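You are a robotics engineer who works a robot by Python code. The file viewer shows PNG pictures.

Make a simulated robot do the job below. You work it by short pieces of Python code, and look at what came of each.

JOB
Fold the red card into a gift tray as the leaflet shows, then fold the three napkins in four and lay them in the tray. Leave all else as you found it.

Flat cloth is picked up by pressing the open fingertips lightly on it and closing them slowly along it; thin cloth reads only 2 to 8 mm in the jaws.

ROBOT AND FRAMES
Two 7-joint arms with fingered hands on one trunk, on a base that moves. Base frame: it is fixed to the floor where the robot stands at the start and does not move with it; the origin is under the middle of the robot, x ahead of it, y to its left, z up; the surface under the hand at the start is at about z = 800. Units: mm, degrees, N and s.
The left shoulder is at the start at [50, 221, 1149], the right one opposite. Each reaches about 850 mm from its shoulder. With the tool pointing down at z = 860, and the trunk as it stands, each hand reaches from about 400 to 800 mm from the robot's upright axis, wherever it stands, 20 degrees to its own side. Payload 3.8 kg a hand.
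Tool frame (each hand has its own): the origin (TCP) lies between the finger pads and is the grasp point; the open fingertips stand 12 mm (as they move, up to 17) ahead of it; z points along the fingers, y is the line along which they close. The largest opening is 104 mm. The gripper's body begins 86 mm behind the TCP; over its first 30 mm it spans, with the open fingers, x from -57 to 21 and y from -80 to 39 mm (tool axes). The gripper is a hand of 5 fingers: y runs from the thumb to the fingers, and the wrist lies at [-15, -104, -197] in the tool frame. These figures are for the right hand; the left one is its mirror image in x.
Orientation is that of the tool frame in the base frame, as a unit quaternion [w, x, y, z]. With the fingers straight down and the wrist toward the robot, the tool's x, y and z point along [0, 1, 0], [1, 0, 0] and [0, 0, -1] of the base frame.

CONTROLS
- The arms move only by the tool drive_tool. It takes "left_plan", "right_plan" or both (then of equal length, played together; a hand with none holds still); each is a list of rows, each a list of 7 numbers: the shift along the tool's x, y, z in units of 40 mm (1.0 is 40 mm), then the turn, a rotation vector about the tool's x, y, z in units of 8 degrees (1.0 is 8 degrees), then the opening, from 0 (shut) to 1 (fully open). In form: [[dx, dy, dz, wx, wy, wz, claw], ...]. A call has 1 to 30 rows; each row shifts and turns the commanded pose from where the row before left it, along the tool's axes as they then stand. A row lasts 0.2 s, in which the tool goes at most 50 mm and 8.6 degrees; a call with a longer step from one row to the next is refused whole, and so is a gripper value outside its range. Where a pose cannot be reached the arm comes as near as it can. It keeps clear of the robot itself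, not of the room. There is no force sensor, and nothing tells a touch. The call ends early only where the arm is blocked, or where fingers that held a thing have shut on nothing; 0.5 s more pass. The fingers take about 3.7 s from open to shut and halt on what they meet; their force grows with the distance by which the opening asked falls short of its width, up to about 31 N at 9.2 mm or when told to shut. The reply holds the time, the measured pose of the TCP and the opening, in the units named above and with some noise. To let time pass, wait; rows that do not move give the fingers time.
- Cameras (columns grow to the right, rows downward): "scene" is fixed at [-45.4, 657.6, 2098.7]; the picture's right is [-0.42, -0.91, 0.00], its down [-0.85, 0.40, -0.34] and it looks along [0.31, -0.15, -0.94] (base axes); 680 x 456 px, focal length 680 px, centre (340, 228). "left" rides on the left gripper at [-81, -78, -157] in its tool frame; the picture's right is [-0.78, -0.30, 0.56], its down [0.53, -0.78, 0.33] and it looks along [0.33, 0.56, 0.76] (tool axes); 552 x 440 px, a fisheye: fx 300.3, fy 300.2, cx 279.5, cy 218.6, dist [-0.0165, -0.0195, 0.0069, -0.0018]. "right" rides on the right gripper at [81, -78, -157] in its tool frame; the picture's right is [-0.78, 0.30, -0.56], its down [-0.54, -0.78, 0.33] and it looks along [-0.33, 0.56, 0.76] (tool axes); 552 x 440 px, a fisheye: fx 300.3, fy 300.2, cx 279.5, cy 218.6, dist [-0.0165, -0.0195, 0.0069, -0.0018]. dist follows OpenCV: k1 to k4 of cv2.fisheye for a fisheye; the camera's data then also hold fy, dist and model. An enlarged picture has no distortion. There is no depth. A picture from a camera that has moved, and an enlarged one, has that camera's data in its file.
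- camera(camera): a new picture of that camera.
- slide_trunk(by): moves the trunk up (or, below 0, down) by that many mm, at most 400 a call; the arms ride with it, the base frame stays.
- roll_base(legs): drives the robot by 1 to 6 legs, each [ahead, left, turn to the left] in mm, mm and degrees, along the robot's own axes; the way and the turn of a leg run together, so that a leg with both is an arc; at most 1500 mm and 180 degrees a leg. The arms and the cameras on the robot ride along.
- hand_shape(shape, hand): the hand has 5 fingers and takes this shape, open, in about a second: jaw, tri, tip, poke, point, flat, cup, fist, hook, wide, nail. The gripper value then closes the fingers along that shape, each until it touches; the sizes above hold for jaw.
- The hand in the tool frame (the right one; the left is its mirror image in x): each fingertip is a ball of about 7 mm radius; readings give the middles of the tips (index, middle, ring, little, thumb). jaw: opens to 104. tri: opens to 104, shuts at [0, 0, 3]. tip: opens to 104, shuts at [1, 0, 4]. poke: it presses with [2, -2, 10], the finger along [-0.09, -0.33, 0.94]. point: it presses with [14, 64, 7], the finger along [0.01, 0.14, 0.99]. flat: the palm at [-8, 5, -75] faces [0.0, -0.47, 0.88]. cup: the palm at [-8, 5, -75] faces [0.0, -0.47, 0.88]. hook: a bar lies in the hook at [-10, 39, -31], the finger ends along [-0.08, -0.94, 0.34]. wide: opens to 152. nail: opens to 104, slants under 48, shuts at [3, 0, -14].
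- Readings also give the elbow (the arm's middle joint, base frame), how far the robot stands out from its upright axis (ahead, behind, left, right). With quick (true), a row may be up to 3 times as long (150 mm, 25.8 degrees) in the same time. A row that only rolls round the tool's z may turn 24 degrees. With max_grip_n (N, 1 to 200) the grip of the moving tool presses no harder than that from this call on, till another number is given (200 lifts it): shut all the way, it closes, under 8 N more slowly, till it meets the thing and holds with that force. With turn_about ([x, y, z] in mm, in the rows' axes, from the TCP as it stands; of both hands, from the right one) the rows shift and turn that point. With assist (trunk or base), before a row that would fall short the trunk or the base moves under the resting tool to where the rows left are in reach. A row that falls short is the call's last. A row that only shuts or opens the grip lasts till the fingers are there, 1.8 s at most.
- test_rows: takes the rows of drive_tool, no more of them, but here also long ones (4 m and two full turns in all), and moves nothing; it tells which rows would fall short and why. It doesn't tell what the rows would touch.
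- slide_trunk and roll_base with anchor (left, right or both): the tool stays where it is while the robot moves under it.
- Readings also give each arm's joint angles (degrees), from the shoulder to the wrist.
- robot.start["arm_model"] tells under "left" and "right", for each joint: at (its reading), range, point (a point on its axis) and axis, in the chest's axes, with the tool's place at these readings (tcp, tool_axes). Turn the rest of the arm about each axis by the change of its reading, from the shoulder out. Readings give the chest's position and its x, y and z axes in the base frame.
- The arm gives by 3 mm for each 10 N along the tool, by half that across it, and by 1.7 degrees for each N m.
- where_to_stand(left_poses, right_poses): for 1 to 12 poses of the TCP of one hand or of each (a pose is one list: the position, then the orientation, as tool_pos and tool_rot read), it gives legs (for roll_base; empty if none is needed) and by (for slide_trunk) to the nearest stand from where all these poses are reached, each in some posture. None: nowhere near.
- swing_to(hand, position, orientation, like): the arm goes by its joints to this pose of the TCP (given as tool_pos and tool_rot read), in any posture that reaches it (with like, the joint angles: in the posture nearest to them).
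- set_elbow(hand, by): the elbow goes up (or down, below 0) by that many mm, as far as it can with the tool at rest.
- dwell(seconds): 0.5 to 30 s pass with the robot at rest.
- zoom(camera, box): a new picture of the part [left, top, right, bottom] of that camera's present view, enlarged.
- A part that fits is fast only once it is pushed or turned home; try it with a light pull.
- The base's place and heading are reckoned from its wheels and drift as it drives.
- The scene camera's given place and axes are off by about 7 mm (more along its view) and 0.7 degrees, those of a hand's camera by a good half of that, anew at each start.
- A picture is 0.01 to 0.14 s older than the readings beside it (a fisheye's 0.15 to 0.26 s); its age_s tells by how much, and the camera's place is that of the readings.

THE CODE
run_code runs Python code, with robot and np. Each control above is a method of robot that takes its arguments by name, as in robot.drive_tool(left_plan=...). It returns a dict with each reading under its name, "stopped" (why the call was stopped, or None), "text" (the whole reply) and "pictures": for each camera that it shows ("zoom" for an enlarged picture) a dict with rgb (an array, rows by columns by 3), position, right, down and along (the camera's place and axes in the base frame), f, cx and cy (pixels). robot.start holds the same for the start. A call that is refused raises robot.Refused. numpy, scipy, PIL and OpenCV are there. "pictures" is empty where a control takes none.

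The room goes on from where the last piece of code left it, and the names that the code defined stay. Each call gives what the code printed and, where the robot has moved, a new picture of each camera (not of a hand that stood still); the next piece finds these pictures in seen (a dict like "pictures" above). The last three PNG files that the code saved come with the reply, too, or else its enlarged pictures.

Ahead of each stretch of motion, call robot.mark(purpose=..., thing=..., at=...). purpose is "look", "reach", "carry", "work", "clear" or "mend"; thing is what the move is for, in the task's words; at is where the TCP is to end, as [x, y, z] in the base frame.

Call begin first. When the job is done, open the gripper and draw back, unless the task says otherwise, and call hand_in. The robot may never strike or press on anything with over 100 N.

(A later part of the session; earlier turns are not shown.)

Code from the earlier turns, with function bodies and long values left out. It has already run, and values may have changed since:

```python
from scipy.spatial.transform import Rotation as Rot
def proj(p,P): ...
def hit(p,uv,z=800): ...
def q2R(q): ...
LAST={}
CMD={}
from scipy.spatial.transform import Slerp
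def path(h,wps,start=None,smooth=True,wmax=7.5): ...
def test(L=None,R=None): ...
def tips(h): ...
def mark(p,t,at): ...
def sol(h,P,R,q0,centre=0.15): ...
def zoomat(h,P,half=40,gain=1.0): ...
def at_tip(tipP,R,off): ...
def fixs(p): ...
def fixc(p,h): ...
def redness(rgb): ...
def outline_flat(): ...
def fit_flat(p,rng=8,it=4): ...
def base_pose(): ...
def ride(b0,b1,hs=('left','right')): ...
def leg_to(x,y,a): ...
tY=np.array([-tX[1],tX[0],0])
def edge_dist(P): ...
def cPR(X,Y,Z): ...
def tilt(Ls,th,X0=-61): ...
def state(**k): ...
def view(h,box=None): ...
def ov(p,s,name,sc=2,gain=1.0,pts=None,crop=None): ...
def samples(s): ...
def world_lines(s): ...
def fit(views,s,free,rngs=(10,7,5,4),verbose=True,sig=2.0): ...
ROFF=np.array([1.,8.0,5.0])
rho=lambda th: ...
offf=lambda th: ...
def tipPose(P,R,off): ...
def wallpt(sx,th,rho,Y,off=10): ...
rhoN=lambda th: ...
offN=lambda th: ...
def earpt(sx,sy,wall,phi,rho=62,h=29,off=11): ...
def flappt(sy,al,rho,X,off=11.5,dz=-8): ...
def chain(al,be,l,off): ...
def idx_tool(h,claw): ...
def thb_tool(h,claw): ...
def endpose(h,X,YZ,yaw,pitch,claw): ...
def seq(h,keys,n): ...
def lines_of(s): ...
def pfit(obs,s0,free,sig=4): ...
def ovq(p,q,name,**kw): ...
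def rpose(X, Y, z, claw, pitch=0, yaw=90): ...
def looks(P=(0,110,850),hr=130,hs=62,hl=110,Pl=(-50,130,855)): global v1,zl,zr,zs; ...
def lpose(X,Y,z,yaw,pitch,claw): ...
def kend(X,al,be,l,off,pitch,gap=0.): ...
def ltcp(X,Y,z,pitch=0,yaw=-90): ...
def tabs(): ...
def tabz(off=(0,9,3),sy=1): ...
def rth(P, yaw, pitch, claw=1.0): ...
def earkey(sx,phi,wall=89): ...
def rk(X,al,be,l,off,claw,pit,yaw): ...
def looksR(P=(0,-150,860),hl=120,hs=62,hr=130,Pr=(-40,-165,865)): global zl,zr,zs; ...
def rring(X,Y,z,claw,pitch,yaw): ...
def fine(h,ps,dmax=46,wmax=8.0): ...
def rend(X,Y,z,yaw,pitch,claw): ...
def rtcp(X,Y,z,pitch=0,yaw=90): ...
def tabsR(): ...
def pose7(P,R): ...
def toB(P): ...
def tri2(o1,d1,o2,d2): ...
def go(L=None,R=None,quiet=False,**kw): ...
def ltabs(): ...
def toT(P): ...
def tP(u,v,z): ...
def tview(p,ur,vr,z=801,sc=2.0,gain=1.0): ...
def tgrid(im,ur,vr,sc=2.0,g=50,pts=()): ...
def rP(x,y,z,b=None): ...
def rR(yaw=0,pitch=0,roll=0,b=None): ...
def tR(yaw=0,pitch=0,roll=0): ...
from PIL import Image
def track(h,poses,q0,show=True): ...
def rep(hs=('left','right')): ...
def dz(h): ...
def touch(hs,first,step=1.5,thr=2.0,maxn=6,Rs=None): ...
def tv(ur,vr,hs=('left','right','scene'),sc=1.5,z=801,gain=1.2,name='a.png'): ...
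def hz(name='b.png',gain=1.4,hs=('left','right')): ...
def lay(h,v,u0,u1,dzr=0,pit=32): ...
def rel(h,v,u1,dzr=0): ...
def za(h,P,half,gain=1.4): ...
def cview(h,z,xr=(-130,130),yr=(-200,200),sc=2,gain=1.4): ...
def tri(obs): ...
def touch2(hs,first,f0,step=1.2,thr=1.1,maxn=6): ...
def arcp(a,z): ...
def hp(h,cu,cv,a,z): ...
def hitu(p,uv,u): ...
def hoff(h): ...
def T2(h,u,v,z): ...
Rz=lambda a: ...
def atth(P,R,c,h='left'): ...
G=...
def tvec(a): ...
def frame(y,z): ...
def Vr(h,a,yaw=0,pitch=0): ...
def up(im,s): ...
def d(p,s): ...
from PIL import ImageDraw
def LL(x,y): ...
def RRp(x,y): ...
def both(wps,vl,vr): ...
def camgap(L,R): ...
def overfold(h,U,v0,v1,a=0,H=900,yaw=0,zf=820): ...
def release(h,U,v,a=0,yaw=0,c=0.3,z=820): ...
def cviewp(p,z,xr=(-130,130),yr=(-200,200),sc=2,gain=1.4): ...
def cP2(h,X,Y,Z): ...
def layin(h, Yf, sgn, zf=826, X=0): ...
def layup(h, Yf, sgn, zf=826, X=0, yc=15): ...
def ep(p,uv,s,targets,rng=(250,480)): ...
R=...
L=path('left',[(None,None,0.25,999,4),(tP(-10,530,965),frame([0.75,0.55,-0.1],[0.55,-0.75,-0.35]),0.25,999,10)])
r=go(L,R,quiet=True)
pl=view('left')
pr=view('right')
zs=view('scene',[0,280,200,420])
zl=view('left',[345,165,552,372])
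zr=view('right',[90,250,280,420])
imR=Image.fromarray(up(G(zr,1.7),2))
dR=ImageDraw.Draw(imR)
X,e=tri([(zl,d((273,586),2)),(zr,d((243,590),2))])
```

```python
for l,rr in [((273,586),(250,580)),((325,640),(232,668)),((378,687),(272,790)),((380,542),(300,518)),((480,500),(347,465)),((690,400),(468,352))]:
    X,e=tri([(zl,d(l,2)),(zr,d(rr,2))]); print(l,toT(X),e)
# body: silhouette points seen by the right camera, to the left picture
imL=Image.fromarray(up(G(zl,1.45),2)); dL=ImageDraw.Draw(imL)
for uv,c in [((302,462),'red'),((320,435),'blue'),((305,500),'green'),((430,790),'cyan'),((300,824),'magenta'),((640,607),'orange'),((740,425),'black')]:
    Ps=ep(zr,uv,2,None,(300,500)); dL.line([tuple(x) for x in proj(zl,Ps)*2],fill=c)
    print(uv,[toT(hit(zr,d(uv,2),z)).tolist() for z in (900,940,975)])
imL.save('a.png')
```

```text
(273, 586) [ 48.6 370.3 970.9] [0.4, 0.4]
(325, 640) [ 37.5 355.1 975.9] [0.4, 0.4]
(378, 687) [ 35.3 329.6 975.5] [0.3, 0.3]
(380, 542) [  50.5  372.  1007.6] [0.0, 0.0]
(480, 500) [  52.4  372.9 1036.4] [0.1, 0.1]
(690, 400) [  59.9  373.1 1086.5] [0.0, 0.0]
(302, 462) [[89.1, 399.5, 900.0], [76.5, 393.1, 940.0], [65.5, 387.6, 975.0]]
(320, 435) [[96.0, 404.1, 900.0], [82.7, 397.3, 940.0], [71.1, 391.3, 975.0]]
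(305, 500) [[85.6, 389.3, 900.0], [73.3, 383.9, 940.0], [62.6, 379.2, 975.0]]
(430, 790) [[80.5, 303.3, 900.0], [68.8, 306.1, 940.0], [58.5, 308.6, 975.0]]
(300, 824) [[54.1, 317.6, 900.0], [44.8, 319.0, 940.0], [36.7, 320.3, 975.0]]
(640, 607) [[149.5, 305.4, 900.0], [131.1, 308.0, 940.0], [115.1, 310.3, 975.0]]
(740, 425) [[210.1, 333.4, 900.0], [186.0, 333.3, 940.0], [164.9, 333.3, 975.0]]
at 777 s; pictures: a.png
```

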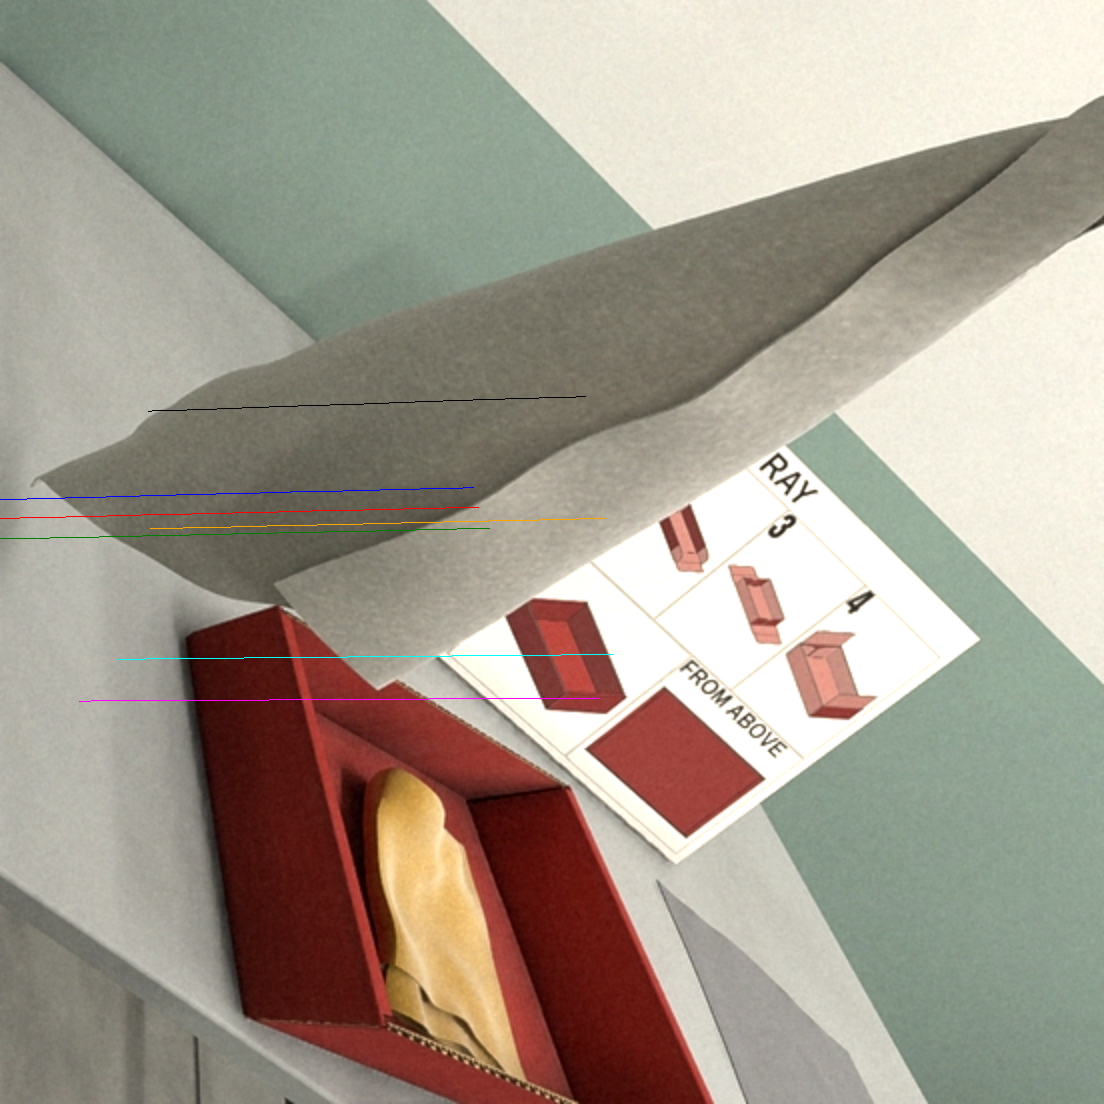

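```python
RA=frame([0.99,0.1,0],[0.1,-0.97,0.22]); PA=tP(44,357,987); pre=PA-RA[:,2]*48
L=path('left',[(pre,RA,0.24,16)])
t=test(L)
q=np.array(LAST['left_joint angles'])
for P,Rm,c in L[1::3]+[L[-1],(PA,RA,0)]:
    q,e,m,el=sol('left',P,Rm,q); print(np.round(q).astype(int),round(e,1),toT(el))
if 'every row' in t['text']:
    mark('mend','white napkin, side corner',PA)
    r=go(L,quiet=True); print(r['stopped']); rep(('left',))
    zl=view('left',[230,150,450,370]); zr=view('right',[40,270,200,430])
    Image.fromarray(np.hstack([up(G(zl,1.5),1.6),up(G(zr,1.7),1.6)])).save('a.png')
```

```text
test 9 rows: every row is in reach
left fingertips at the last pose, as now bent (base frame): [[239.0, 1007.0, 986.0], [240.0, 1003.0, 968.0], [201.0, 1049.0, 940.0], [199.0, 1053.0, 927.0], [200.0, 996.0, 977.0]]
[-22  23   4 129  46 -28  63] 0.0 [-508.6  670.   968.5]
[ -5  53 -24 118  78   5  57] 0.0 [-420.3  783.3 1037.5]
[ 28  57 -62 103  54  27  94] 0.0 [-331.5  786.1 1062.6]
[ 35  53 -69  98  50  33 100] 0.0 [-308.8  774.9 1060.8]
[ 35  47 -67  99  55  27  92] 0.0 [-297.6  753.3 1042.1]
None
left T [ 38.2 402.9 977. ] meas-cmd [-0.9 -0.8  0.6] rot 0.4 grip 25.5 tips z [987.3, 969.4, 939.7, 927.8, 977.9] q [0, 14, -8, 98, 118, -39, -3]
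at 780 s; pictures: scene, left, a.png
```

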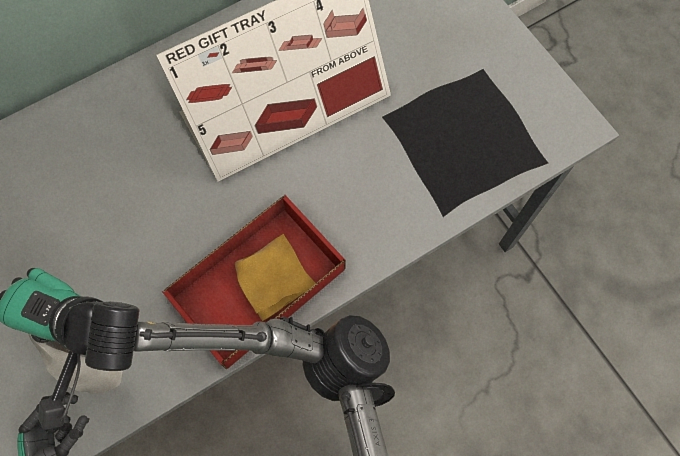

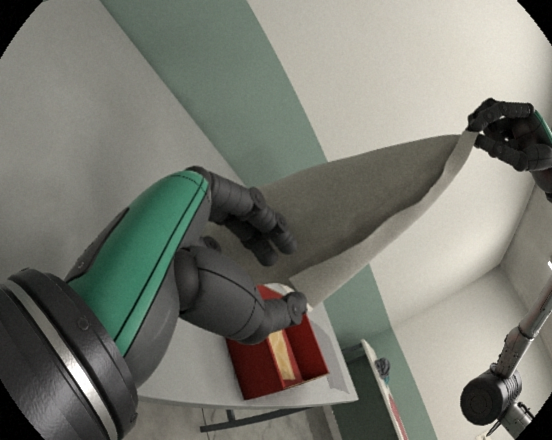

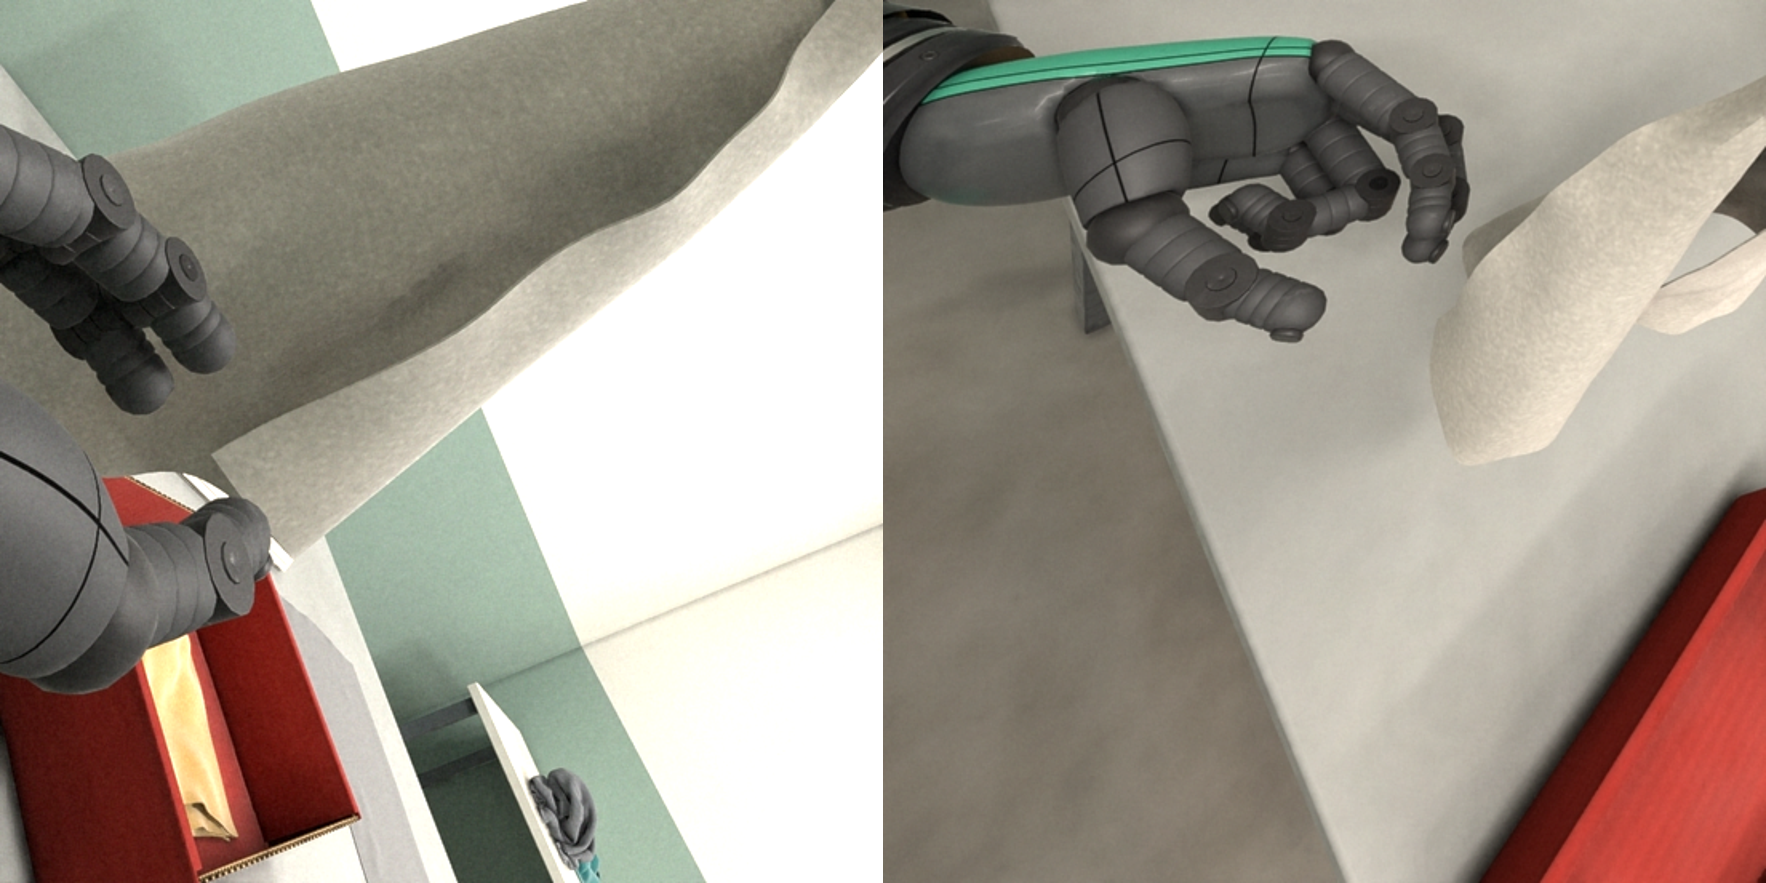

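```python
Pm=np.array(LAST['left_tool_pos']); Rm=q2R(LAST['left_tool_rot'])
X,e=tri([(zl,d((212,455),1.6)),(zr,d((1440-883,320),1.6))]); print(toT(X),e,'tool',np.round(Rm.T@(X-Pm),1))
X,e=tri([(zl,d((330,398),1.6)),(zr,d((1478-883,265),1.6))]); print(toT(X),e,'tool',np.round(Rm.T@(X-Pm),1))
print(np.round(proj(zr,tips('left'))*1.6+[883,0]))
```

```text
[ 50.  369.4 971.3] [1.4, 1.4] tool [13.3  8.5 32.4]
[  53.2  373.6 1003.3] [3.3, 3.3] tool [-18.7  12.1  35.7]
[[1438.  211.]
 [1431.  235.]
 [1260.  192.]
 [1246.  196.]
 [1304.  298.]]
at 780 s; pictures: none, as the robot has not moved
```

```python
p1=pre+RA[:,1]*8+RA[:,2]*16; Pg=pre+RA[:,1]*3+RA[:,2]*47; 
r=go(path('left',[(p1,RA,0.24,12,2),(pre+RA[:,1]*7+RA[:,2]*36,RA,0.22,12,2),(Pg,RA,0.17,12,2),(Pg,RA,0.0,10,5),(Pg,RA,0.0,10,2)]),quiet=True,max_grip_n=15); rep(('left',)); print(r['stopped'])
zl=view('left',[210,150,430,370]); zr=view('right',[40,270,200,430])
Image.fromarray(np.hstack([up(G(zl,1.5),1.6),up(G(zr,1.7),1.6)])).save('a.png')
```

```text
left T [ 46.3 358.3 987. ] meas-cmd [-0.6 -0.1  0.2] rot 0.3 grip 5.9 tips z [996.1, 977.6, 948.0, 935.4, 988.2] q [2, 11, -13, 98, 113, -33, -1]
None
at 785 s; pictures: scene, left, a.png
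```

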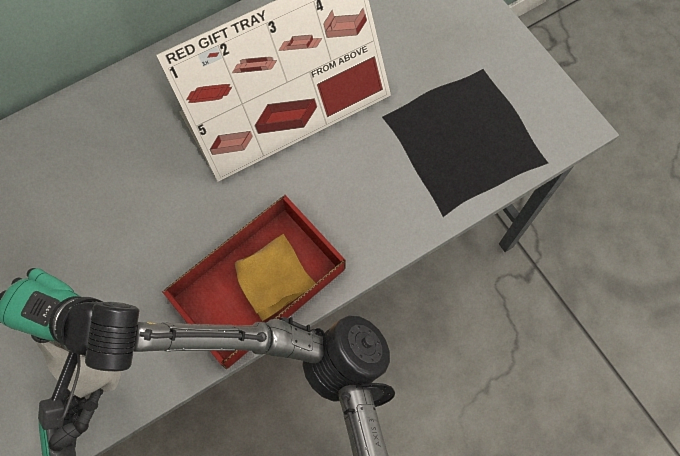

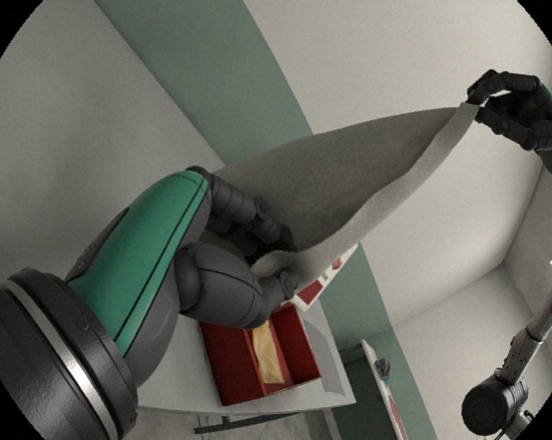

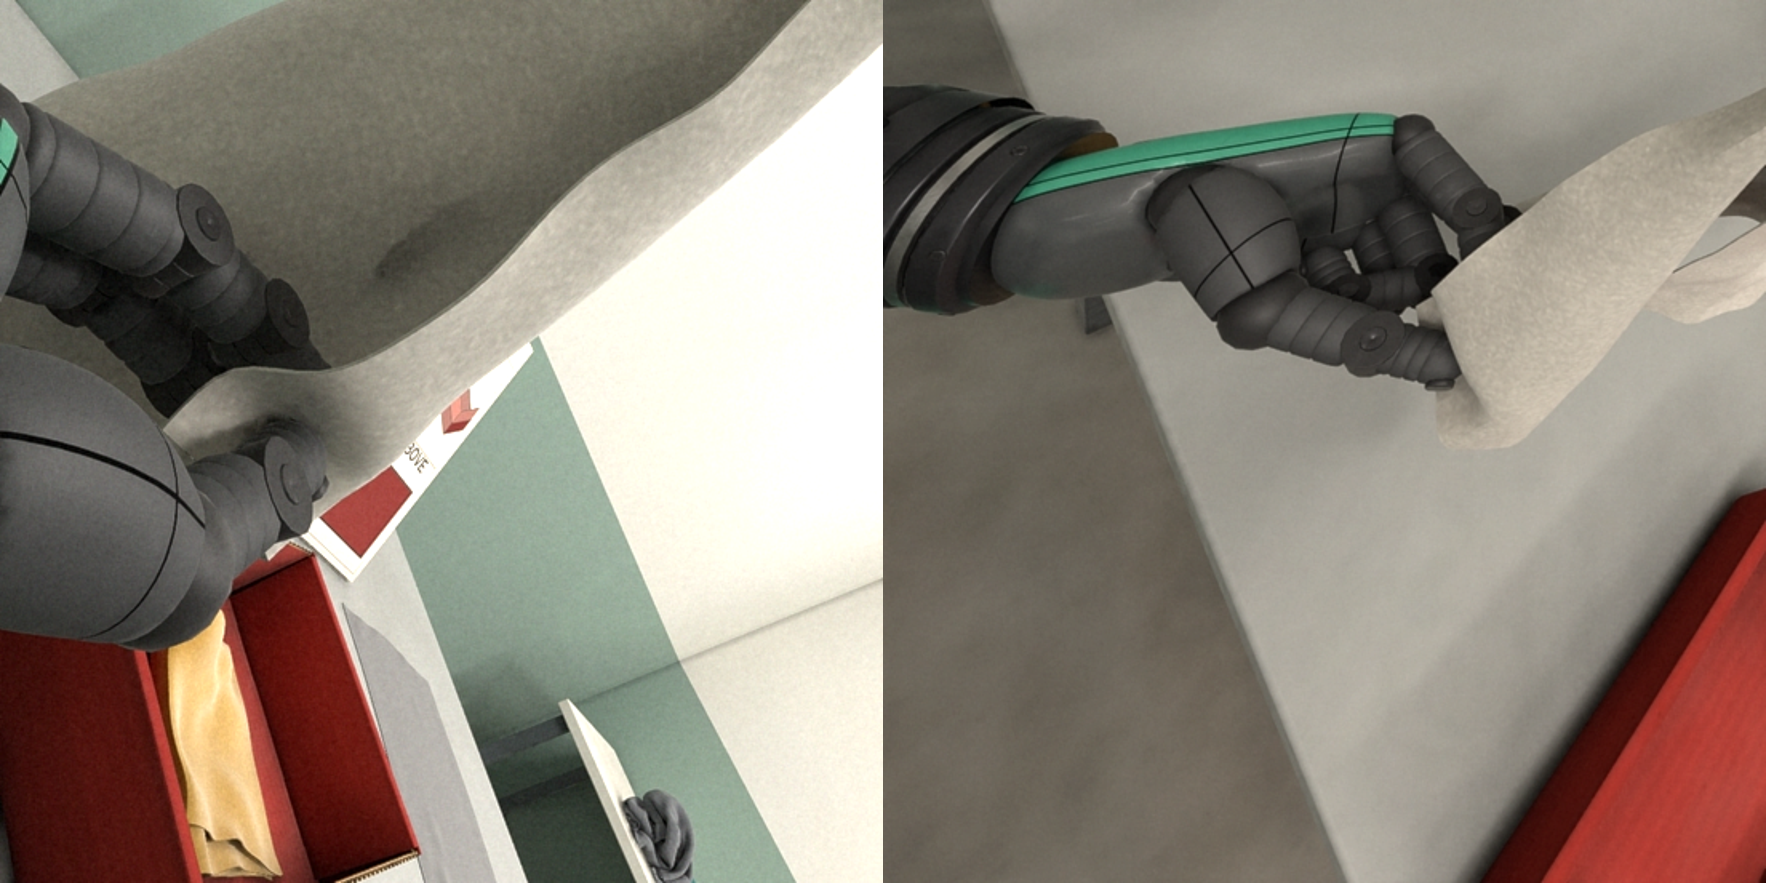

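```python
Pl0,Rl0=CMD['left']; Pr0,Rr0=CMD['right']; Pr0t=Pr0-ROFF
RL1=Vr('left',15,0,15); RR1=Vr('right',28,0,15)
mid0=(Pl0+Pr0t)/2; mid1=tP(-10,410,1085)
d0=(Pl0-Pr0t); L0=np.linalg.norm(d0); d0/=L0; d1=tY.copy(); om=np.arccos(d0@d1)
sl=Slerp([0,1],Rot.from_matrix(np.array([Rl0,RL1]))); sr=Slerp([0,1],Rot.from_matrix(np.array([Rr0,RR1])))
n=18; L=[];R=[]
for t in np.arange(1,n+1)/n:
    s=t*t*(3-2*t)*0.4+t*0.6
    dd=(np.sin((1-s)*om)*d0+np.sin(s*om)*d1)/np.sin(om); Ls=L0-8*np.sin(np.pi*s)-4*s
    m=mid0+(mid1-mid0)*s+np.array([0,0,25*np.sin(np.pi*s)])
    L.append((m+dd*Ls/2,sl(s).as_matrix(),0.0)); R.append((m-dd*Ls/2+ROFF,sr(s).as_matrix(),0.0))
print(L0,camgap(L,R)); t=test(L,R)
for h,PP in (('left',L),('right',R)):
    q=np.array(LAST[h+'_joint angles'])
    for P,Rm,c in PP[2::3]:
        q,e,m,el=sol(h,P,Rm,q); print(h,np.round(q).astype(int),round(e,1),toT(el))
```

```text
223.04475137050687 [343, 338, 332, 326, 318, 309, 300, 289, 278, 267, 255, 244, 232, 221, 210, 200, 191, 183]
test 18 rows: every row is in reach
left fingertips at the last pose, as now bent (base frame): [[164.0, 1103.0, 1087.0], [159.0, 1120.0, 1082.0], [129.0, 1150.0, 1139.0], [126.0, 1162.0, 1140.0], [151.0, 1110.0, 1083.0]]
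right fingertips at the last pose, as now bent (base frame): [[196.0, 914.0, 1094.0], [198.0, 897.0, 1086.0], [179.0, 848.0, 1134.0], [179.0, 835.0, 1133.0], [183.0, 904.0, 1089.0]]
left [  0  18 -10 108  95 -33  15] 0.0 [-407.7  642.7  943.4]
left [  0  34  -9 120  78 -32  35] 0.0 [-406.   715.1  977.4]
left [  1  46  -4 129  63 -40  50] 0.0 [-400.2  765.7 1019.2]
left [  4  57  -2 135  56 -49  57] 0.0 [-388.7  801.7 1066.1]
left [ 13  69  -7 139  52 -57  62] 0.0 [-373.5  827.9 1123.1]
left [ 30  75 -20 142  49 -64  64] 0.0 [-357.4  835.2 1157.3]
right [ 83  35 -55 106  58 -71  36] 0.0 [-160.2  -31.9 1192.4]
right [ 87  42 -61 113  60 -67  47] 0.0 [-178.   -61.5 1209.9]
right [ 87  48 -64 120  58 -66  60] 0.0 [-197.3  -84.8 1211. ]
right [ 83  53 -65 128  52 -66  72] 0.0 [-214.7 -101.3 1199.4]
right [ 76  55 -66 135  44 -67  83] 0.0 [-227.1 -108.8 1178.2]
right [ 68  55 -65 139  35 -69  90] 0.0 [-234.3 -108.  1152.2]
at 787 s; pictures: scene
```

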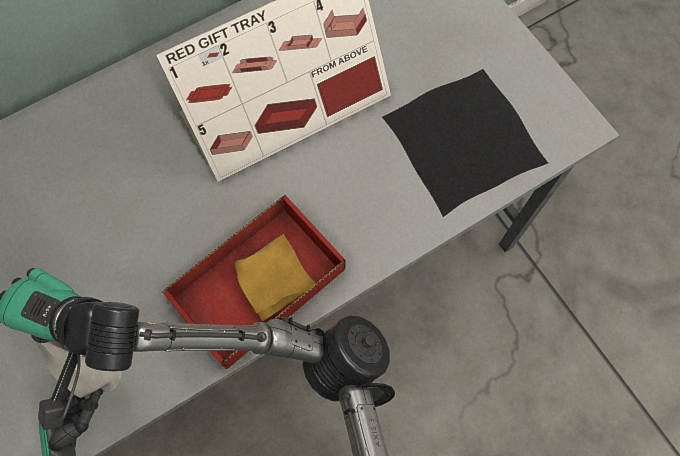

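```python
RL1=Vr('left',15,0,5); RR1=Vr('right',28,0,5); mid1=tP(-5,410,1080)
sl=Slerp([0,1],Rot.from_matrix(np.array([Rl0,RL1]))); sr=Slerp([0,1],Rot.from_matrix(np.array([Rr0,RR1])))
L=[];R=[]
for t in np.arange(1,n+1)/n:
    s=t*t*(3-2*t)*0.4+t*0.6
    dd=(np.sin((1-s)*om)*d0+np.sin(s*om)*d1)/np.sin(om); Ls=L0-8*np.sin(np.pi*s)-4*s
    m=mid0+(mid1-mid0)*s+np.array([0,0,25*np.sin(np.pi*s)])
    L.append((m+dd*Ls/2,sl(s).as_matrix(),0.0)); R.append((m-dd*Ls/2+ROFF,sr(s).as_matrix(),0.0))
t=test(L,R)
if 'every row' in t['text']:
    mark('mend','white napkin, spread it',L[-1][0])
    r=go(L,R,quiet=True); print(r['stopped']); rep()
    pl=view('left'); pr=view('right')
    Image.fromarray(np.hstack([up(G(pl,1.2),1.6),up(G(pr,1.3),1.6)])).save('a.png')
```

```text
test 18 rows: every row is in reach
left fingertips at the last pose, as now bent (base frame): [[170.0, 1104.0, 1080.0], [164.0, 1121.0, 1076.0], [144.0, 1152.0, 1136.0], [141.0, 1164.0, 1137.0], [156.0, 1111.0, 1079.0]]
right fingertips at the last pose, as now bent (base frame): [[201.0, 915.0, 1087.0], [202.0, 898.0, 1079.0], [191.0, 850.0, 1131.0], [191.0, 837.0, 1130.0], [188.0, 905.0, 1085.0]]
None
left T [  -6.1  518.8 1079.7] meas-cmd [-1.  -0.9 -0.3] rot 0.2 grip 5.2 tips z [1080.4, 1076.5, 1136.6, 1137.1, 1078.6] q [38, 65, -24, 135, 58, -78, 57]
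right T [  -2.9  308.  1085. ] meas-cmd [ 0.  -0.3  0. ] rot 0.6 grip 5.9 tips z [1086.9, 1079.0, 1131.0, 1129.9, 1085.1] q [46, 38, -38, 132, 40, -86, 71]
at 791 s; pictures: scene, right, left, a.png
```

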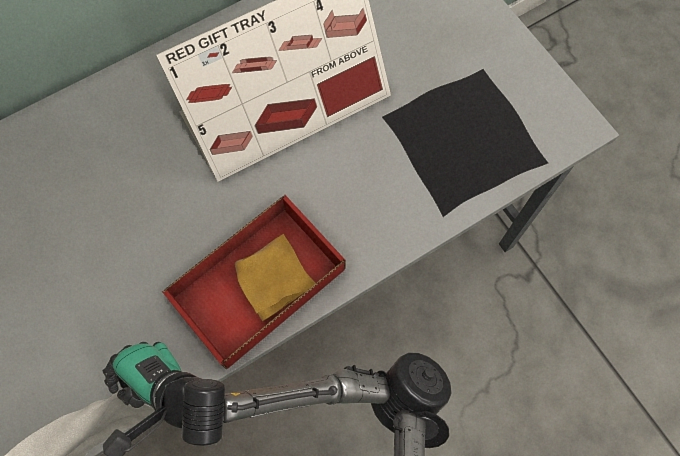

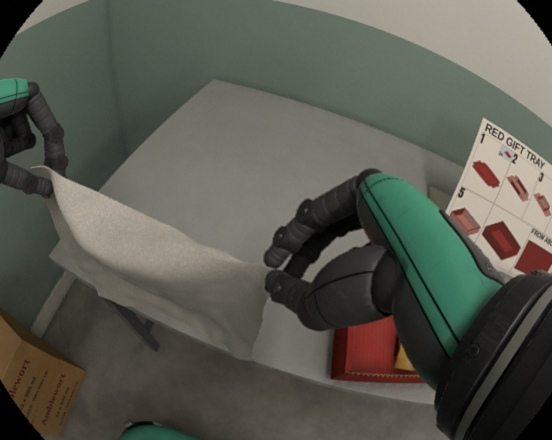

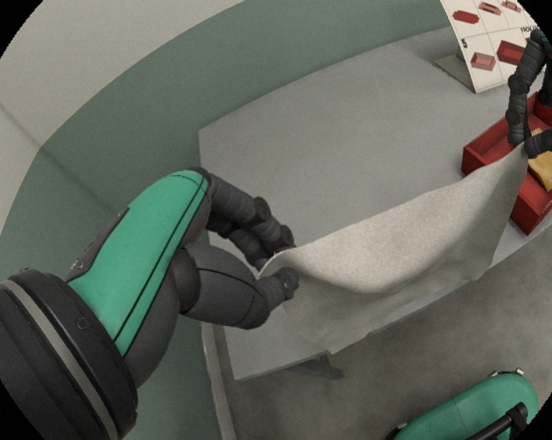

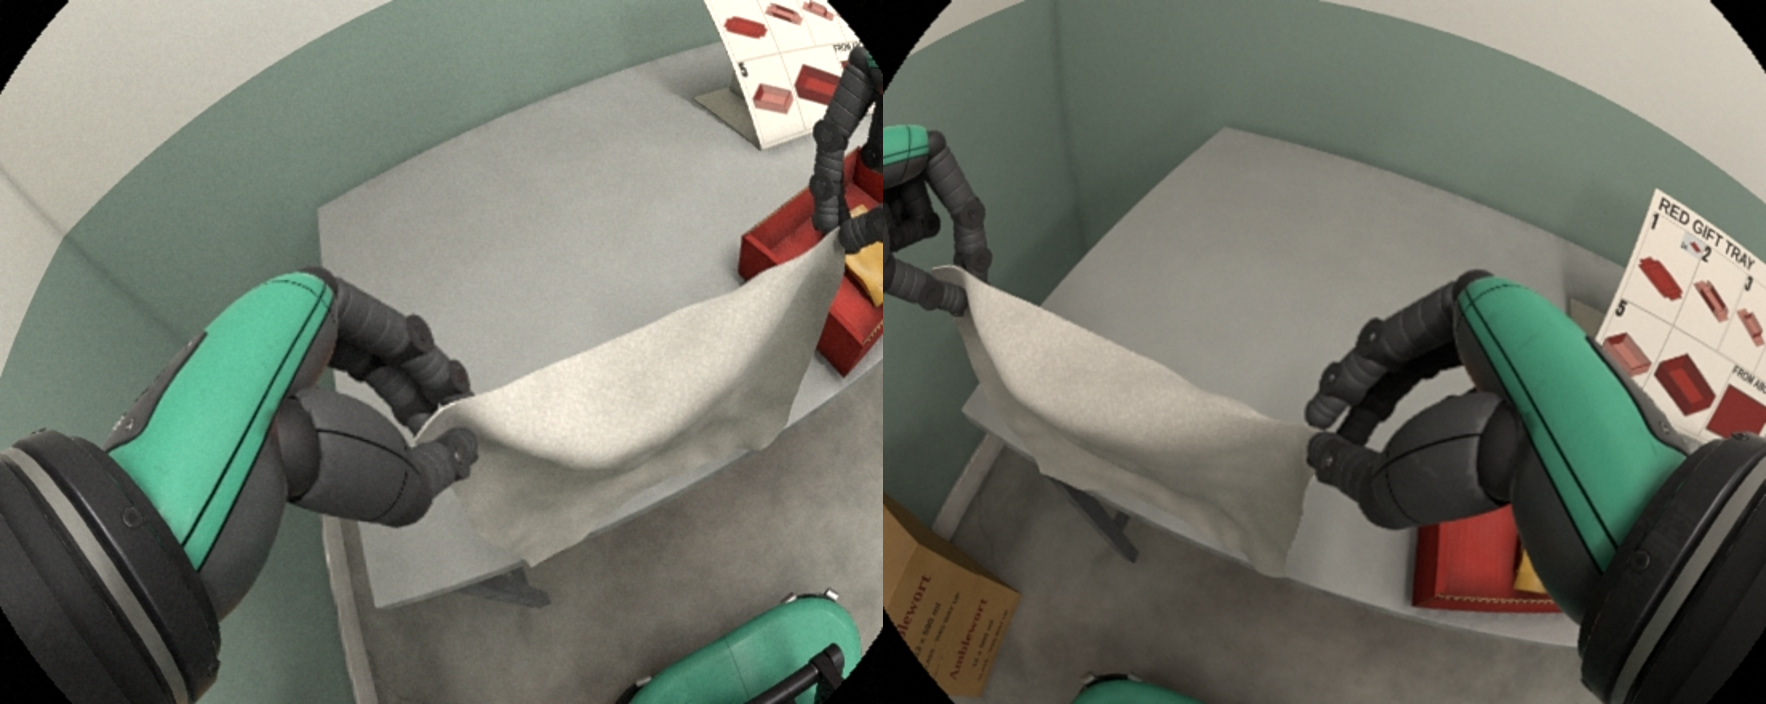

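```python
vl,vr=519.5,300.5
def both2(wps,vl,vr,al=15,ar=28):
    L=path('left',[(T2('left',u,vl,z),Vr('left',al,0,p),c,999,n) for u,z,p,c,n in wps])
    R=path('right',[(T2('right',u,vr,z),Vr('right',ar,0,p),c,999,n) for u,z,p,c,n in wps])
    return L,R
L,R=both2([(-25,1050,3,0,2),(-25,1000,0,0,3),(40,965,-3,0,3),(130,925,-5,0,4),(205,895,-5,0,4)],vl,vr)
t=test(L,R)
if 'every row' in t['text']:
    mark('work','white napkin, first fold',L[-1][0])
    r=go(L,R,quiet=True); print(r['stopped']); rep()
    tv((-60,260),(240,580),sc=1.7,z=803,gain=1.0)
    pl=view('left'); pr=view('right')
    Image.fromarray(np.hstack([up(G(pl,1.1),1.6),up(G(pr,1.3),1.6)])).save('b.png')
```

```text
test 16 rows: every row is in reach
left fingertips at the last pose, as now bent (base frame): [[377.0, 1133.0, 893.0], [370.0, 1150.0, 889.0], [361.0, 1182.0, 951.0], [359.0, 1195.0, 952.0], [363.0, 1140.0, 894.0]]
right fingertips at the last pose, as now bent (base frame): [[410.0, 945.0, 900.0], [409.0, 928.0, 893.0], [408.0, 881.0, 947.0], [407.0, 868.0, 946.0], [396.0, 935.0, 901.0]]
None
left T [204.2 517.8 894.2] meas-cmd [-0.5 -1.8 -0.8] rot 0.5 grip 5.2 tips z [893.4, 890.0, 952.0, 952.7, 893.9] q [54, 28, -42, 66, 49, -62, 25]
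right T [207.2 308.1 899.7] meas-cmd [ 0.2 -0.4  0.2] rot 0.3 grip 5.9 tips z [899.4, 892.2, 946.1, 945.3, 900.5] q [55, 16, -45, 64, 46, -56, 40]
at 796 s; pictures: scene, right, left, a.png, b.png
```

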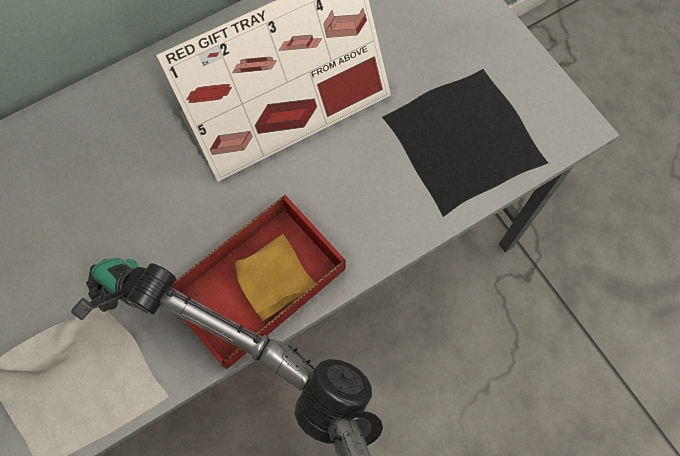

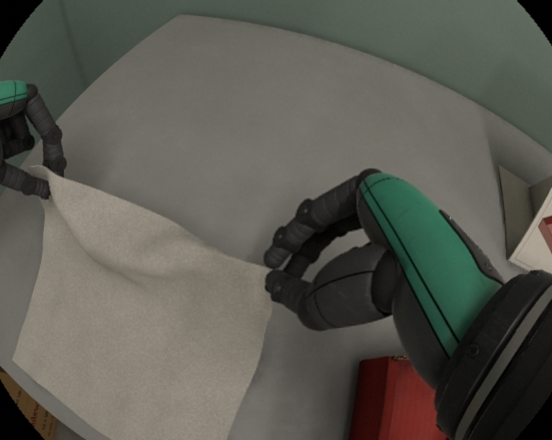

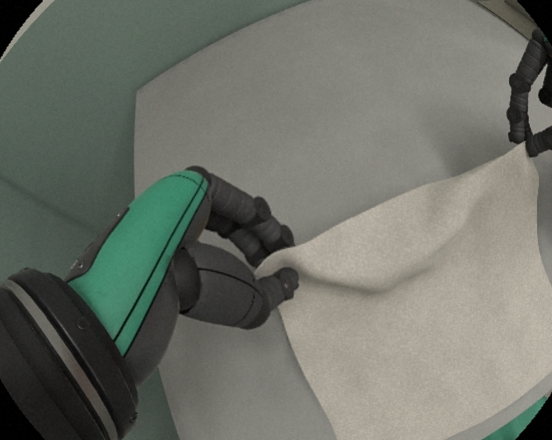

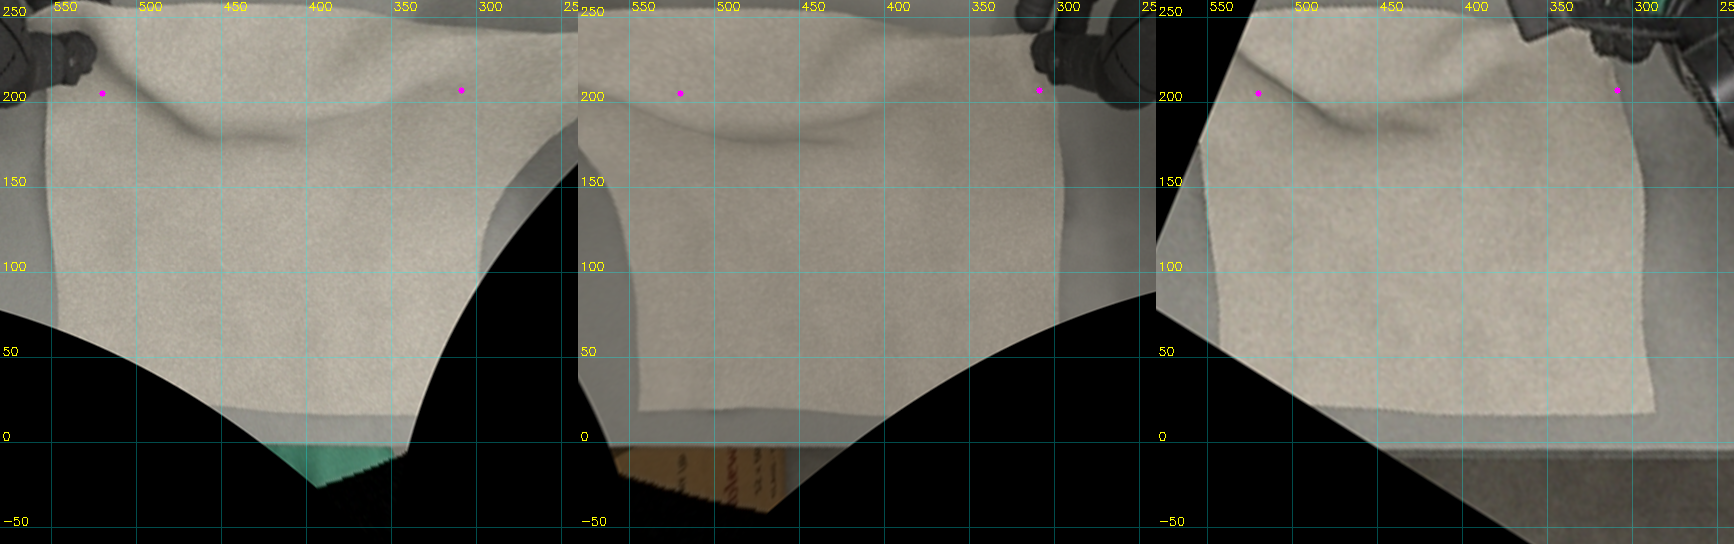

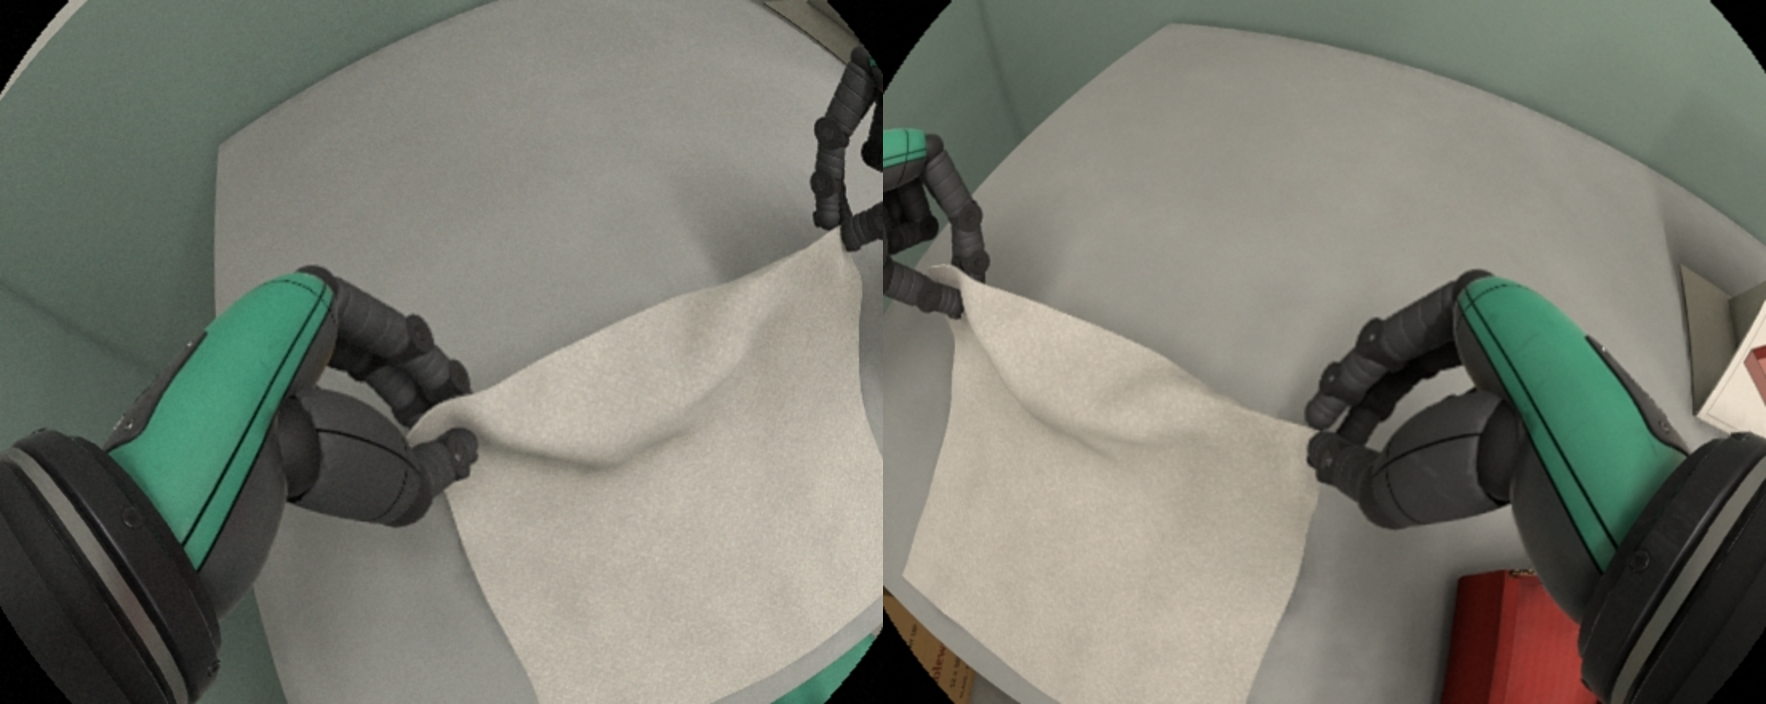

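```python
UL,UR=37,29
def back(h,U,v0,v1,a):
    pts=[(165,903,5,3),(112,890,16,3),(U+32,856,27,3),(U+9,832,33,2),(U,821,35,2)]
    return path(h,[(T2(h,u,v0+(v1-v0)*min(1,(i+1)/4),z),Vr(h,a,0,p),0,999,n) for i,(u,z,p,n) in enumerate(pts)])
L=back('left',UL,vl,522,15); R=back('right',UR,vr,300,28)
t=test(L,R)
P,Rm,c=R[-1]; print('right side',toT(P-ROFF+np.array([[-57,39,-86],[-57,-80,-116],[-57,0,-116],[-15,-104,-197],[-55,40,-50]])@Rm.T))
if 'every row' in t['text']:
    r=go(L,R,quiet=True); print(r['stopped']); rep()
    tv((-30,200),(240,580),sc=1.7,z=805,gain=1.0)
    pl=view('left'); pr=view('right')
    Image.fromarray(np.hstack([up(G(pl,1.1),1.6),up(G(pr,1.3),1.6)])).save('b.png')
```

```text
test 13 rows: every row is in reach
left fingertips at the last pose, as now bent (base frame): [[209.0, 1112.0, 825.0], [205.0, 1129.0, 820.0], [158.0, 1156.0, 865.0], [155.0, 1168.0, 865.0], [197.0, 1119.0, 818.0]]
right fingertips at the last pose, as now bent (base frame): [[233.0, 918.0, 832.0], [239.0, 902.0, 825.0], [204.0, 850.0, 862.0], [205.0, 837.0, 860.0], [223.0, 909.0, 823.0]]
right side [[  32.6  209.5  883.2]
 [ -80.1  195.4  836.6]
 [ -14.5  195.4  882.5]
 [-152.1  194.5  897.6]
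 [  51.1  228.2  858.5]]
None
left T [ 35.5 521.5 820. ] meas-cmd [-1.4 -0.7 -1. ] rot 0.5 grip 5.2 tips z [824.7, 820.1, 864.3, 864.2, 817.0] q [-11, 34, -17, 110, -20, -15, 62]
right T [ 31.  307.3 824.8] meas-cmd [ 0.1 -0.7 -0.7] rot 0.4 grip 5.9 tips z [832.1, 824.3, 860.5, 858.8, 822.7] q [-3, 22, -32, 105, -34, -16, 73]
at 799 s; pictures: scene, right, left, a.png, b.png
```

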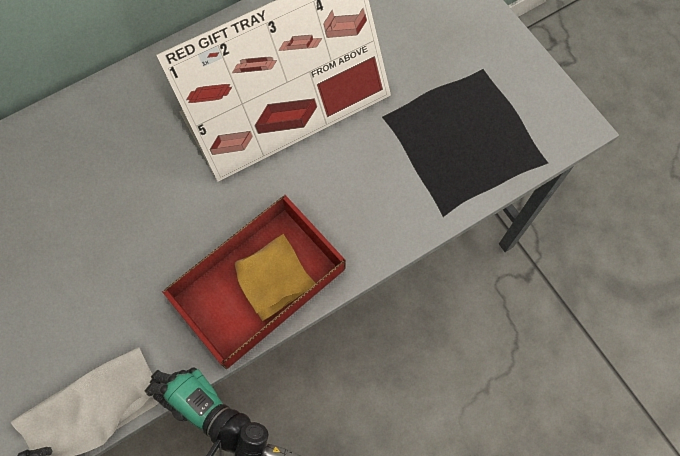

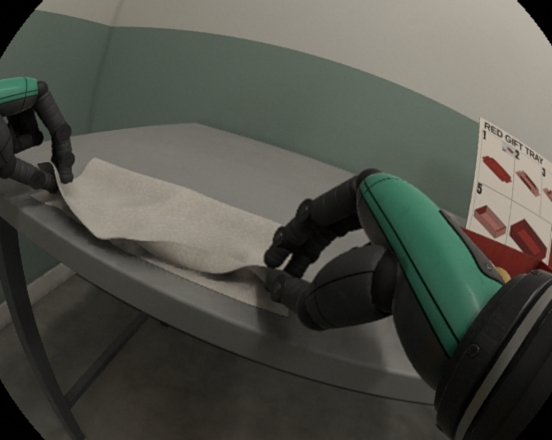

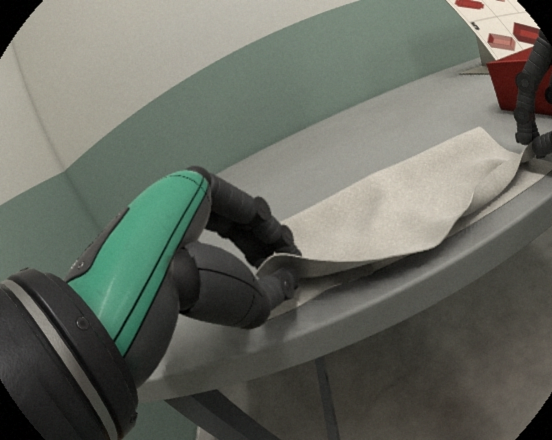

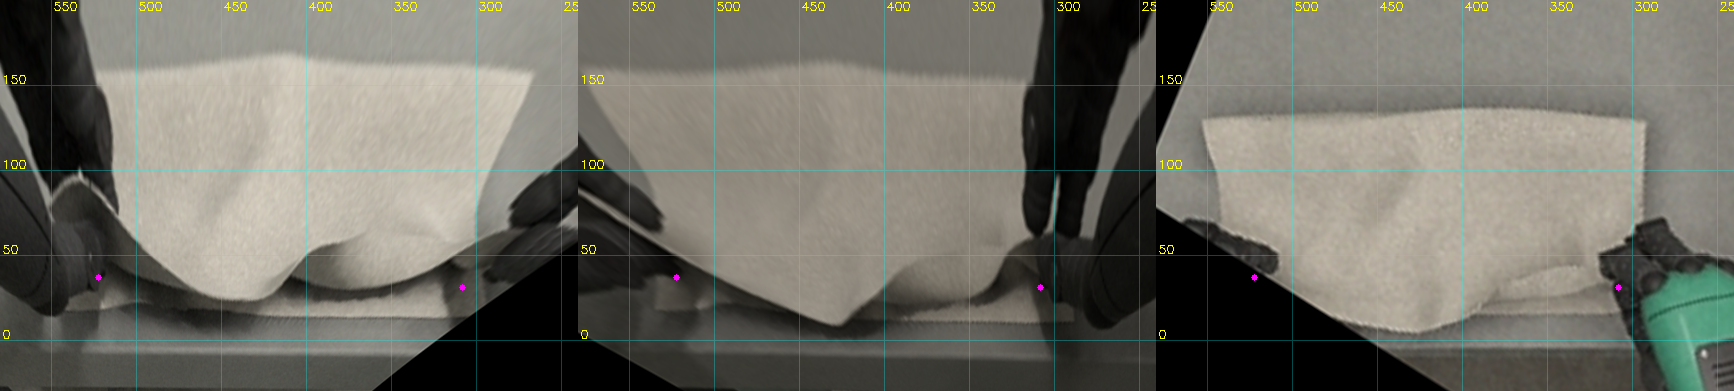

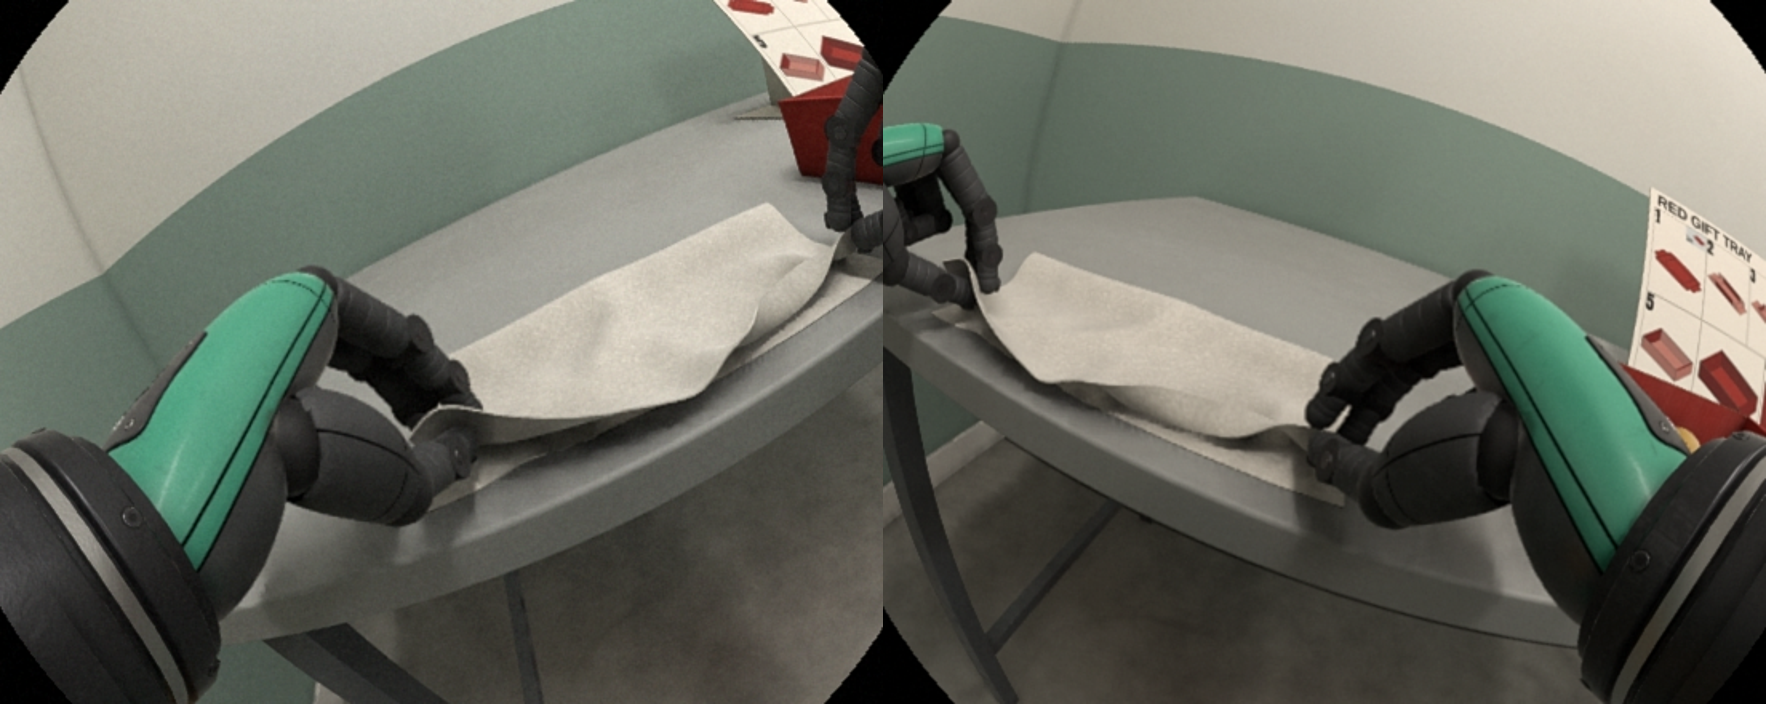

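```python
def rel_back(h,U,v,a):
    return path(h,[(T2(h,U-1,v,822),Vr(h,a,0,35),0.1,999,2),(T2(h,U-10,v,825),Vr(h,a,0,35),0.22,999,3),(T2(h,U-26,v,836),Vr(h,a,0,34),0.3,999,2),(T2(h,U-28,v,885),Vr(h,a,0,22),0.4,999,3)])
L=rel_back('left',UL,522,15); R=rel_back('right',UR,300,28)
mark('clear','white napkin',L[-1][0])
r=go(L,R,quiet=True); print(r['stopped']); rep()
tv((-30,200),(240,580),sc=1.7,z=805,gain=1.0)
zs=view('scene',[0,330,190,456]); Image.fromarray(up(G(zs,1.15),1.7)).save('c.png')
```

```text
None
left T [  7.7 521.1 884.2] meas-cmd [-1.2 -1.  -0.8] rot 0.2 grip 40.9 tips z [893.4, 888.4, 925.3, 928.5, 870.0] q [-5, 54, -22, 127, 4, -39, 63]
right T [  3.2 306.9 889.5] meas-cmd [ 0.4 -1.1  0. ] rot 0.1 grip 39.5 tips z [901.1, 893.2, 921.1, 920.7, 876.4] q [6, 35, -39, 123, -6, -43, 67]
at 802 s; pictures: scene, right, left, a.png, c.png
```

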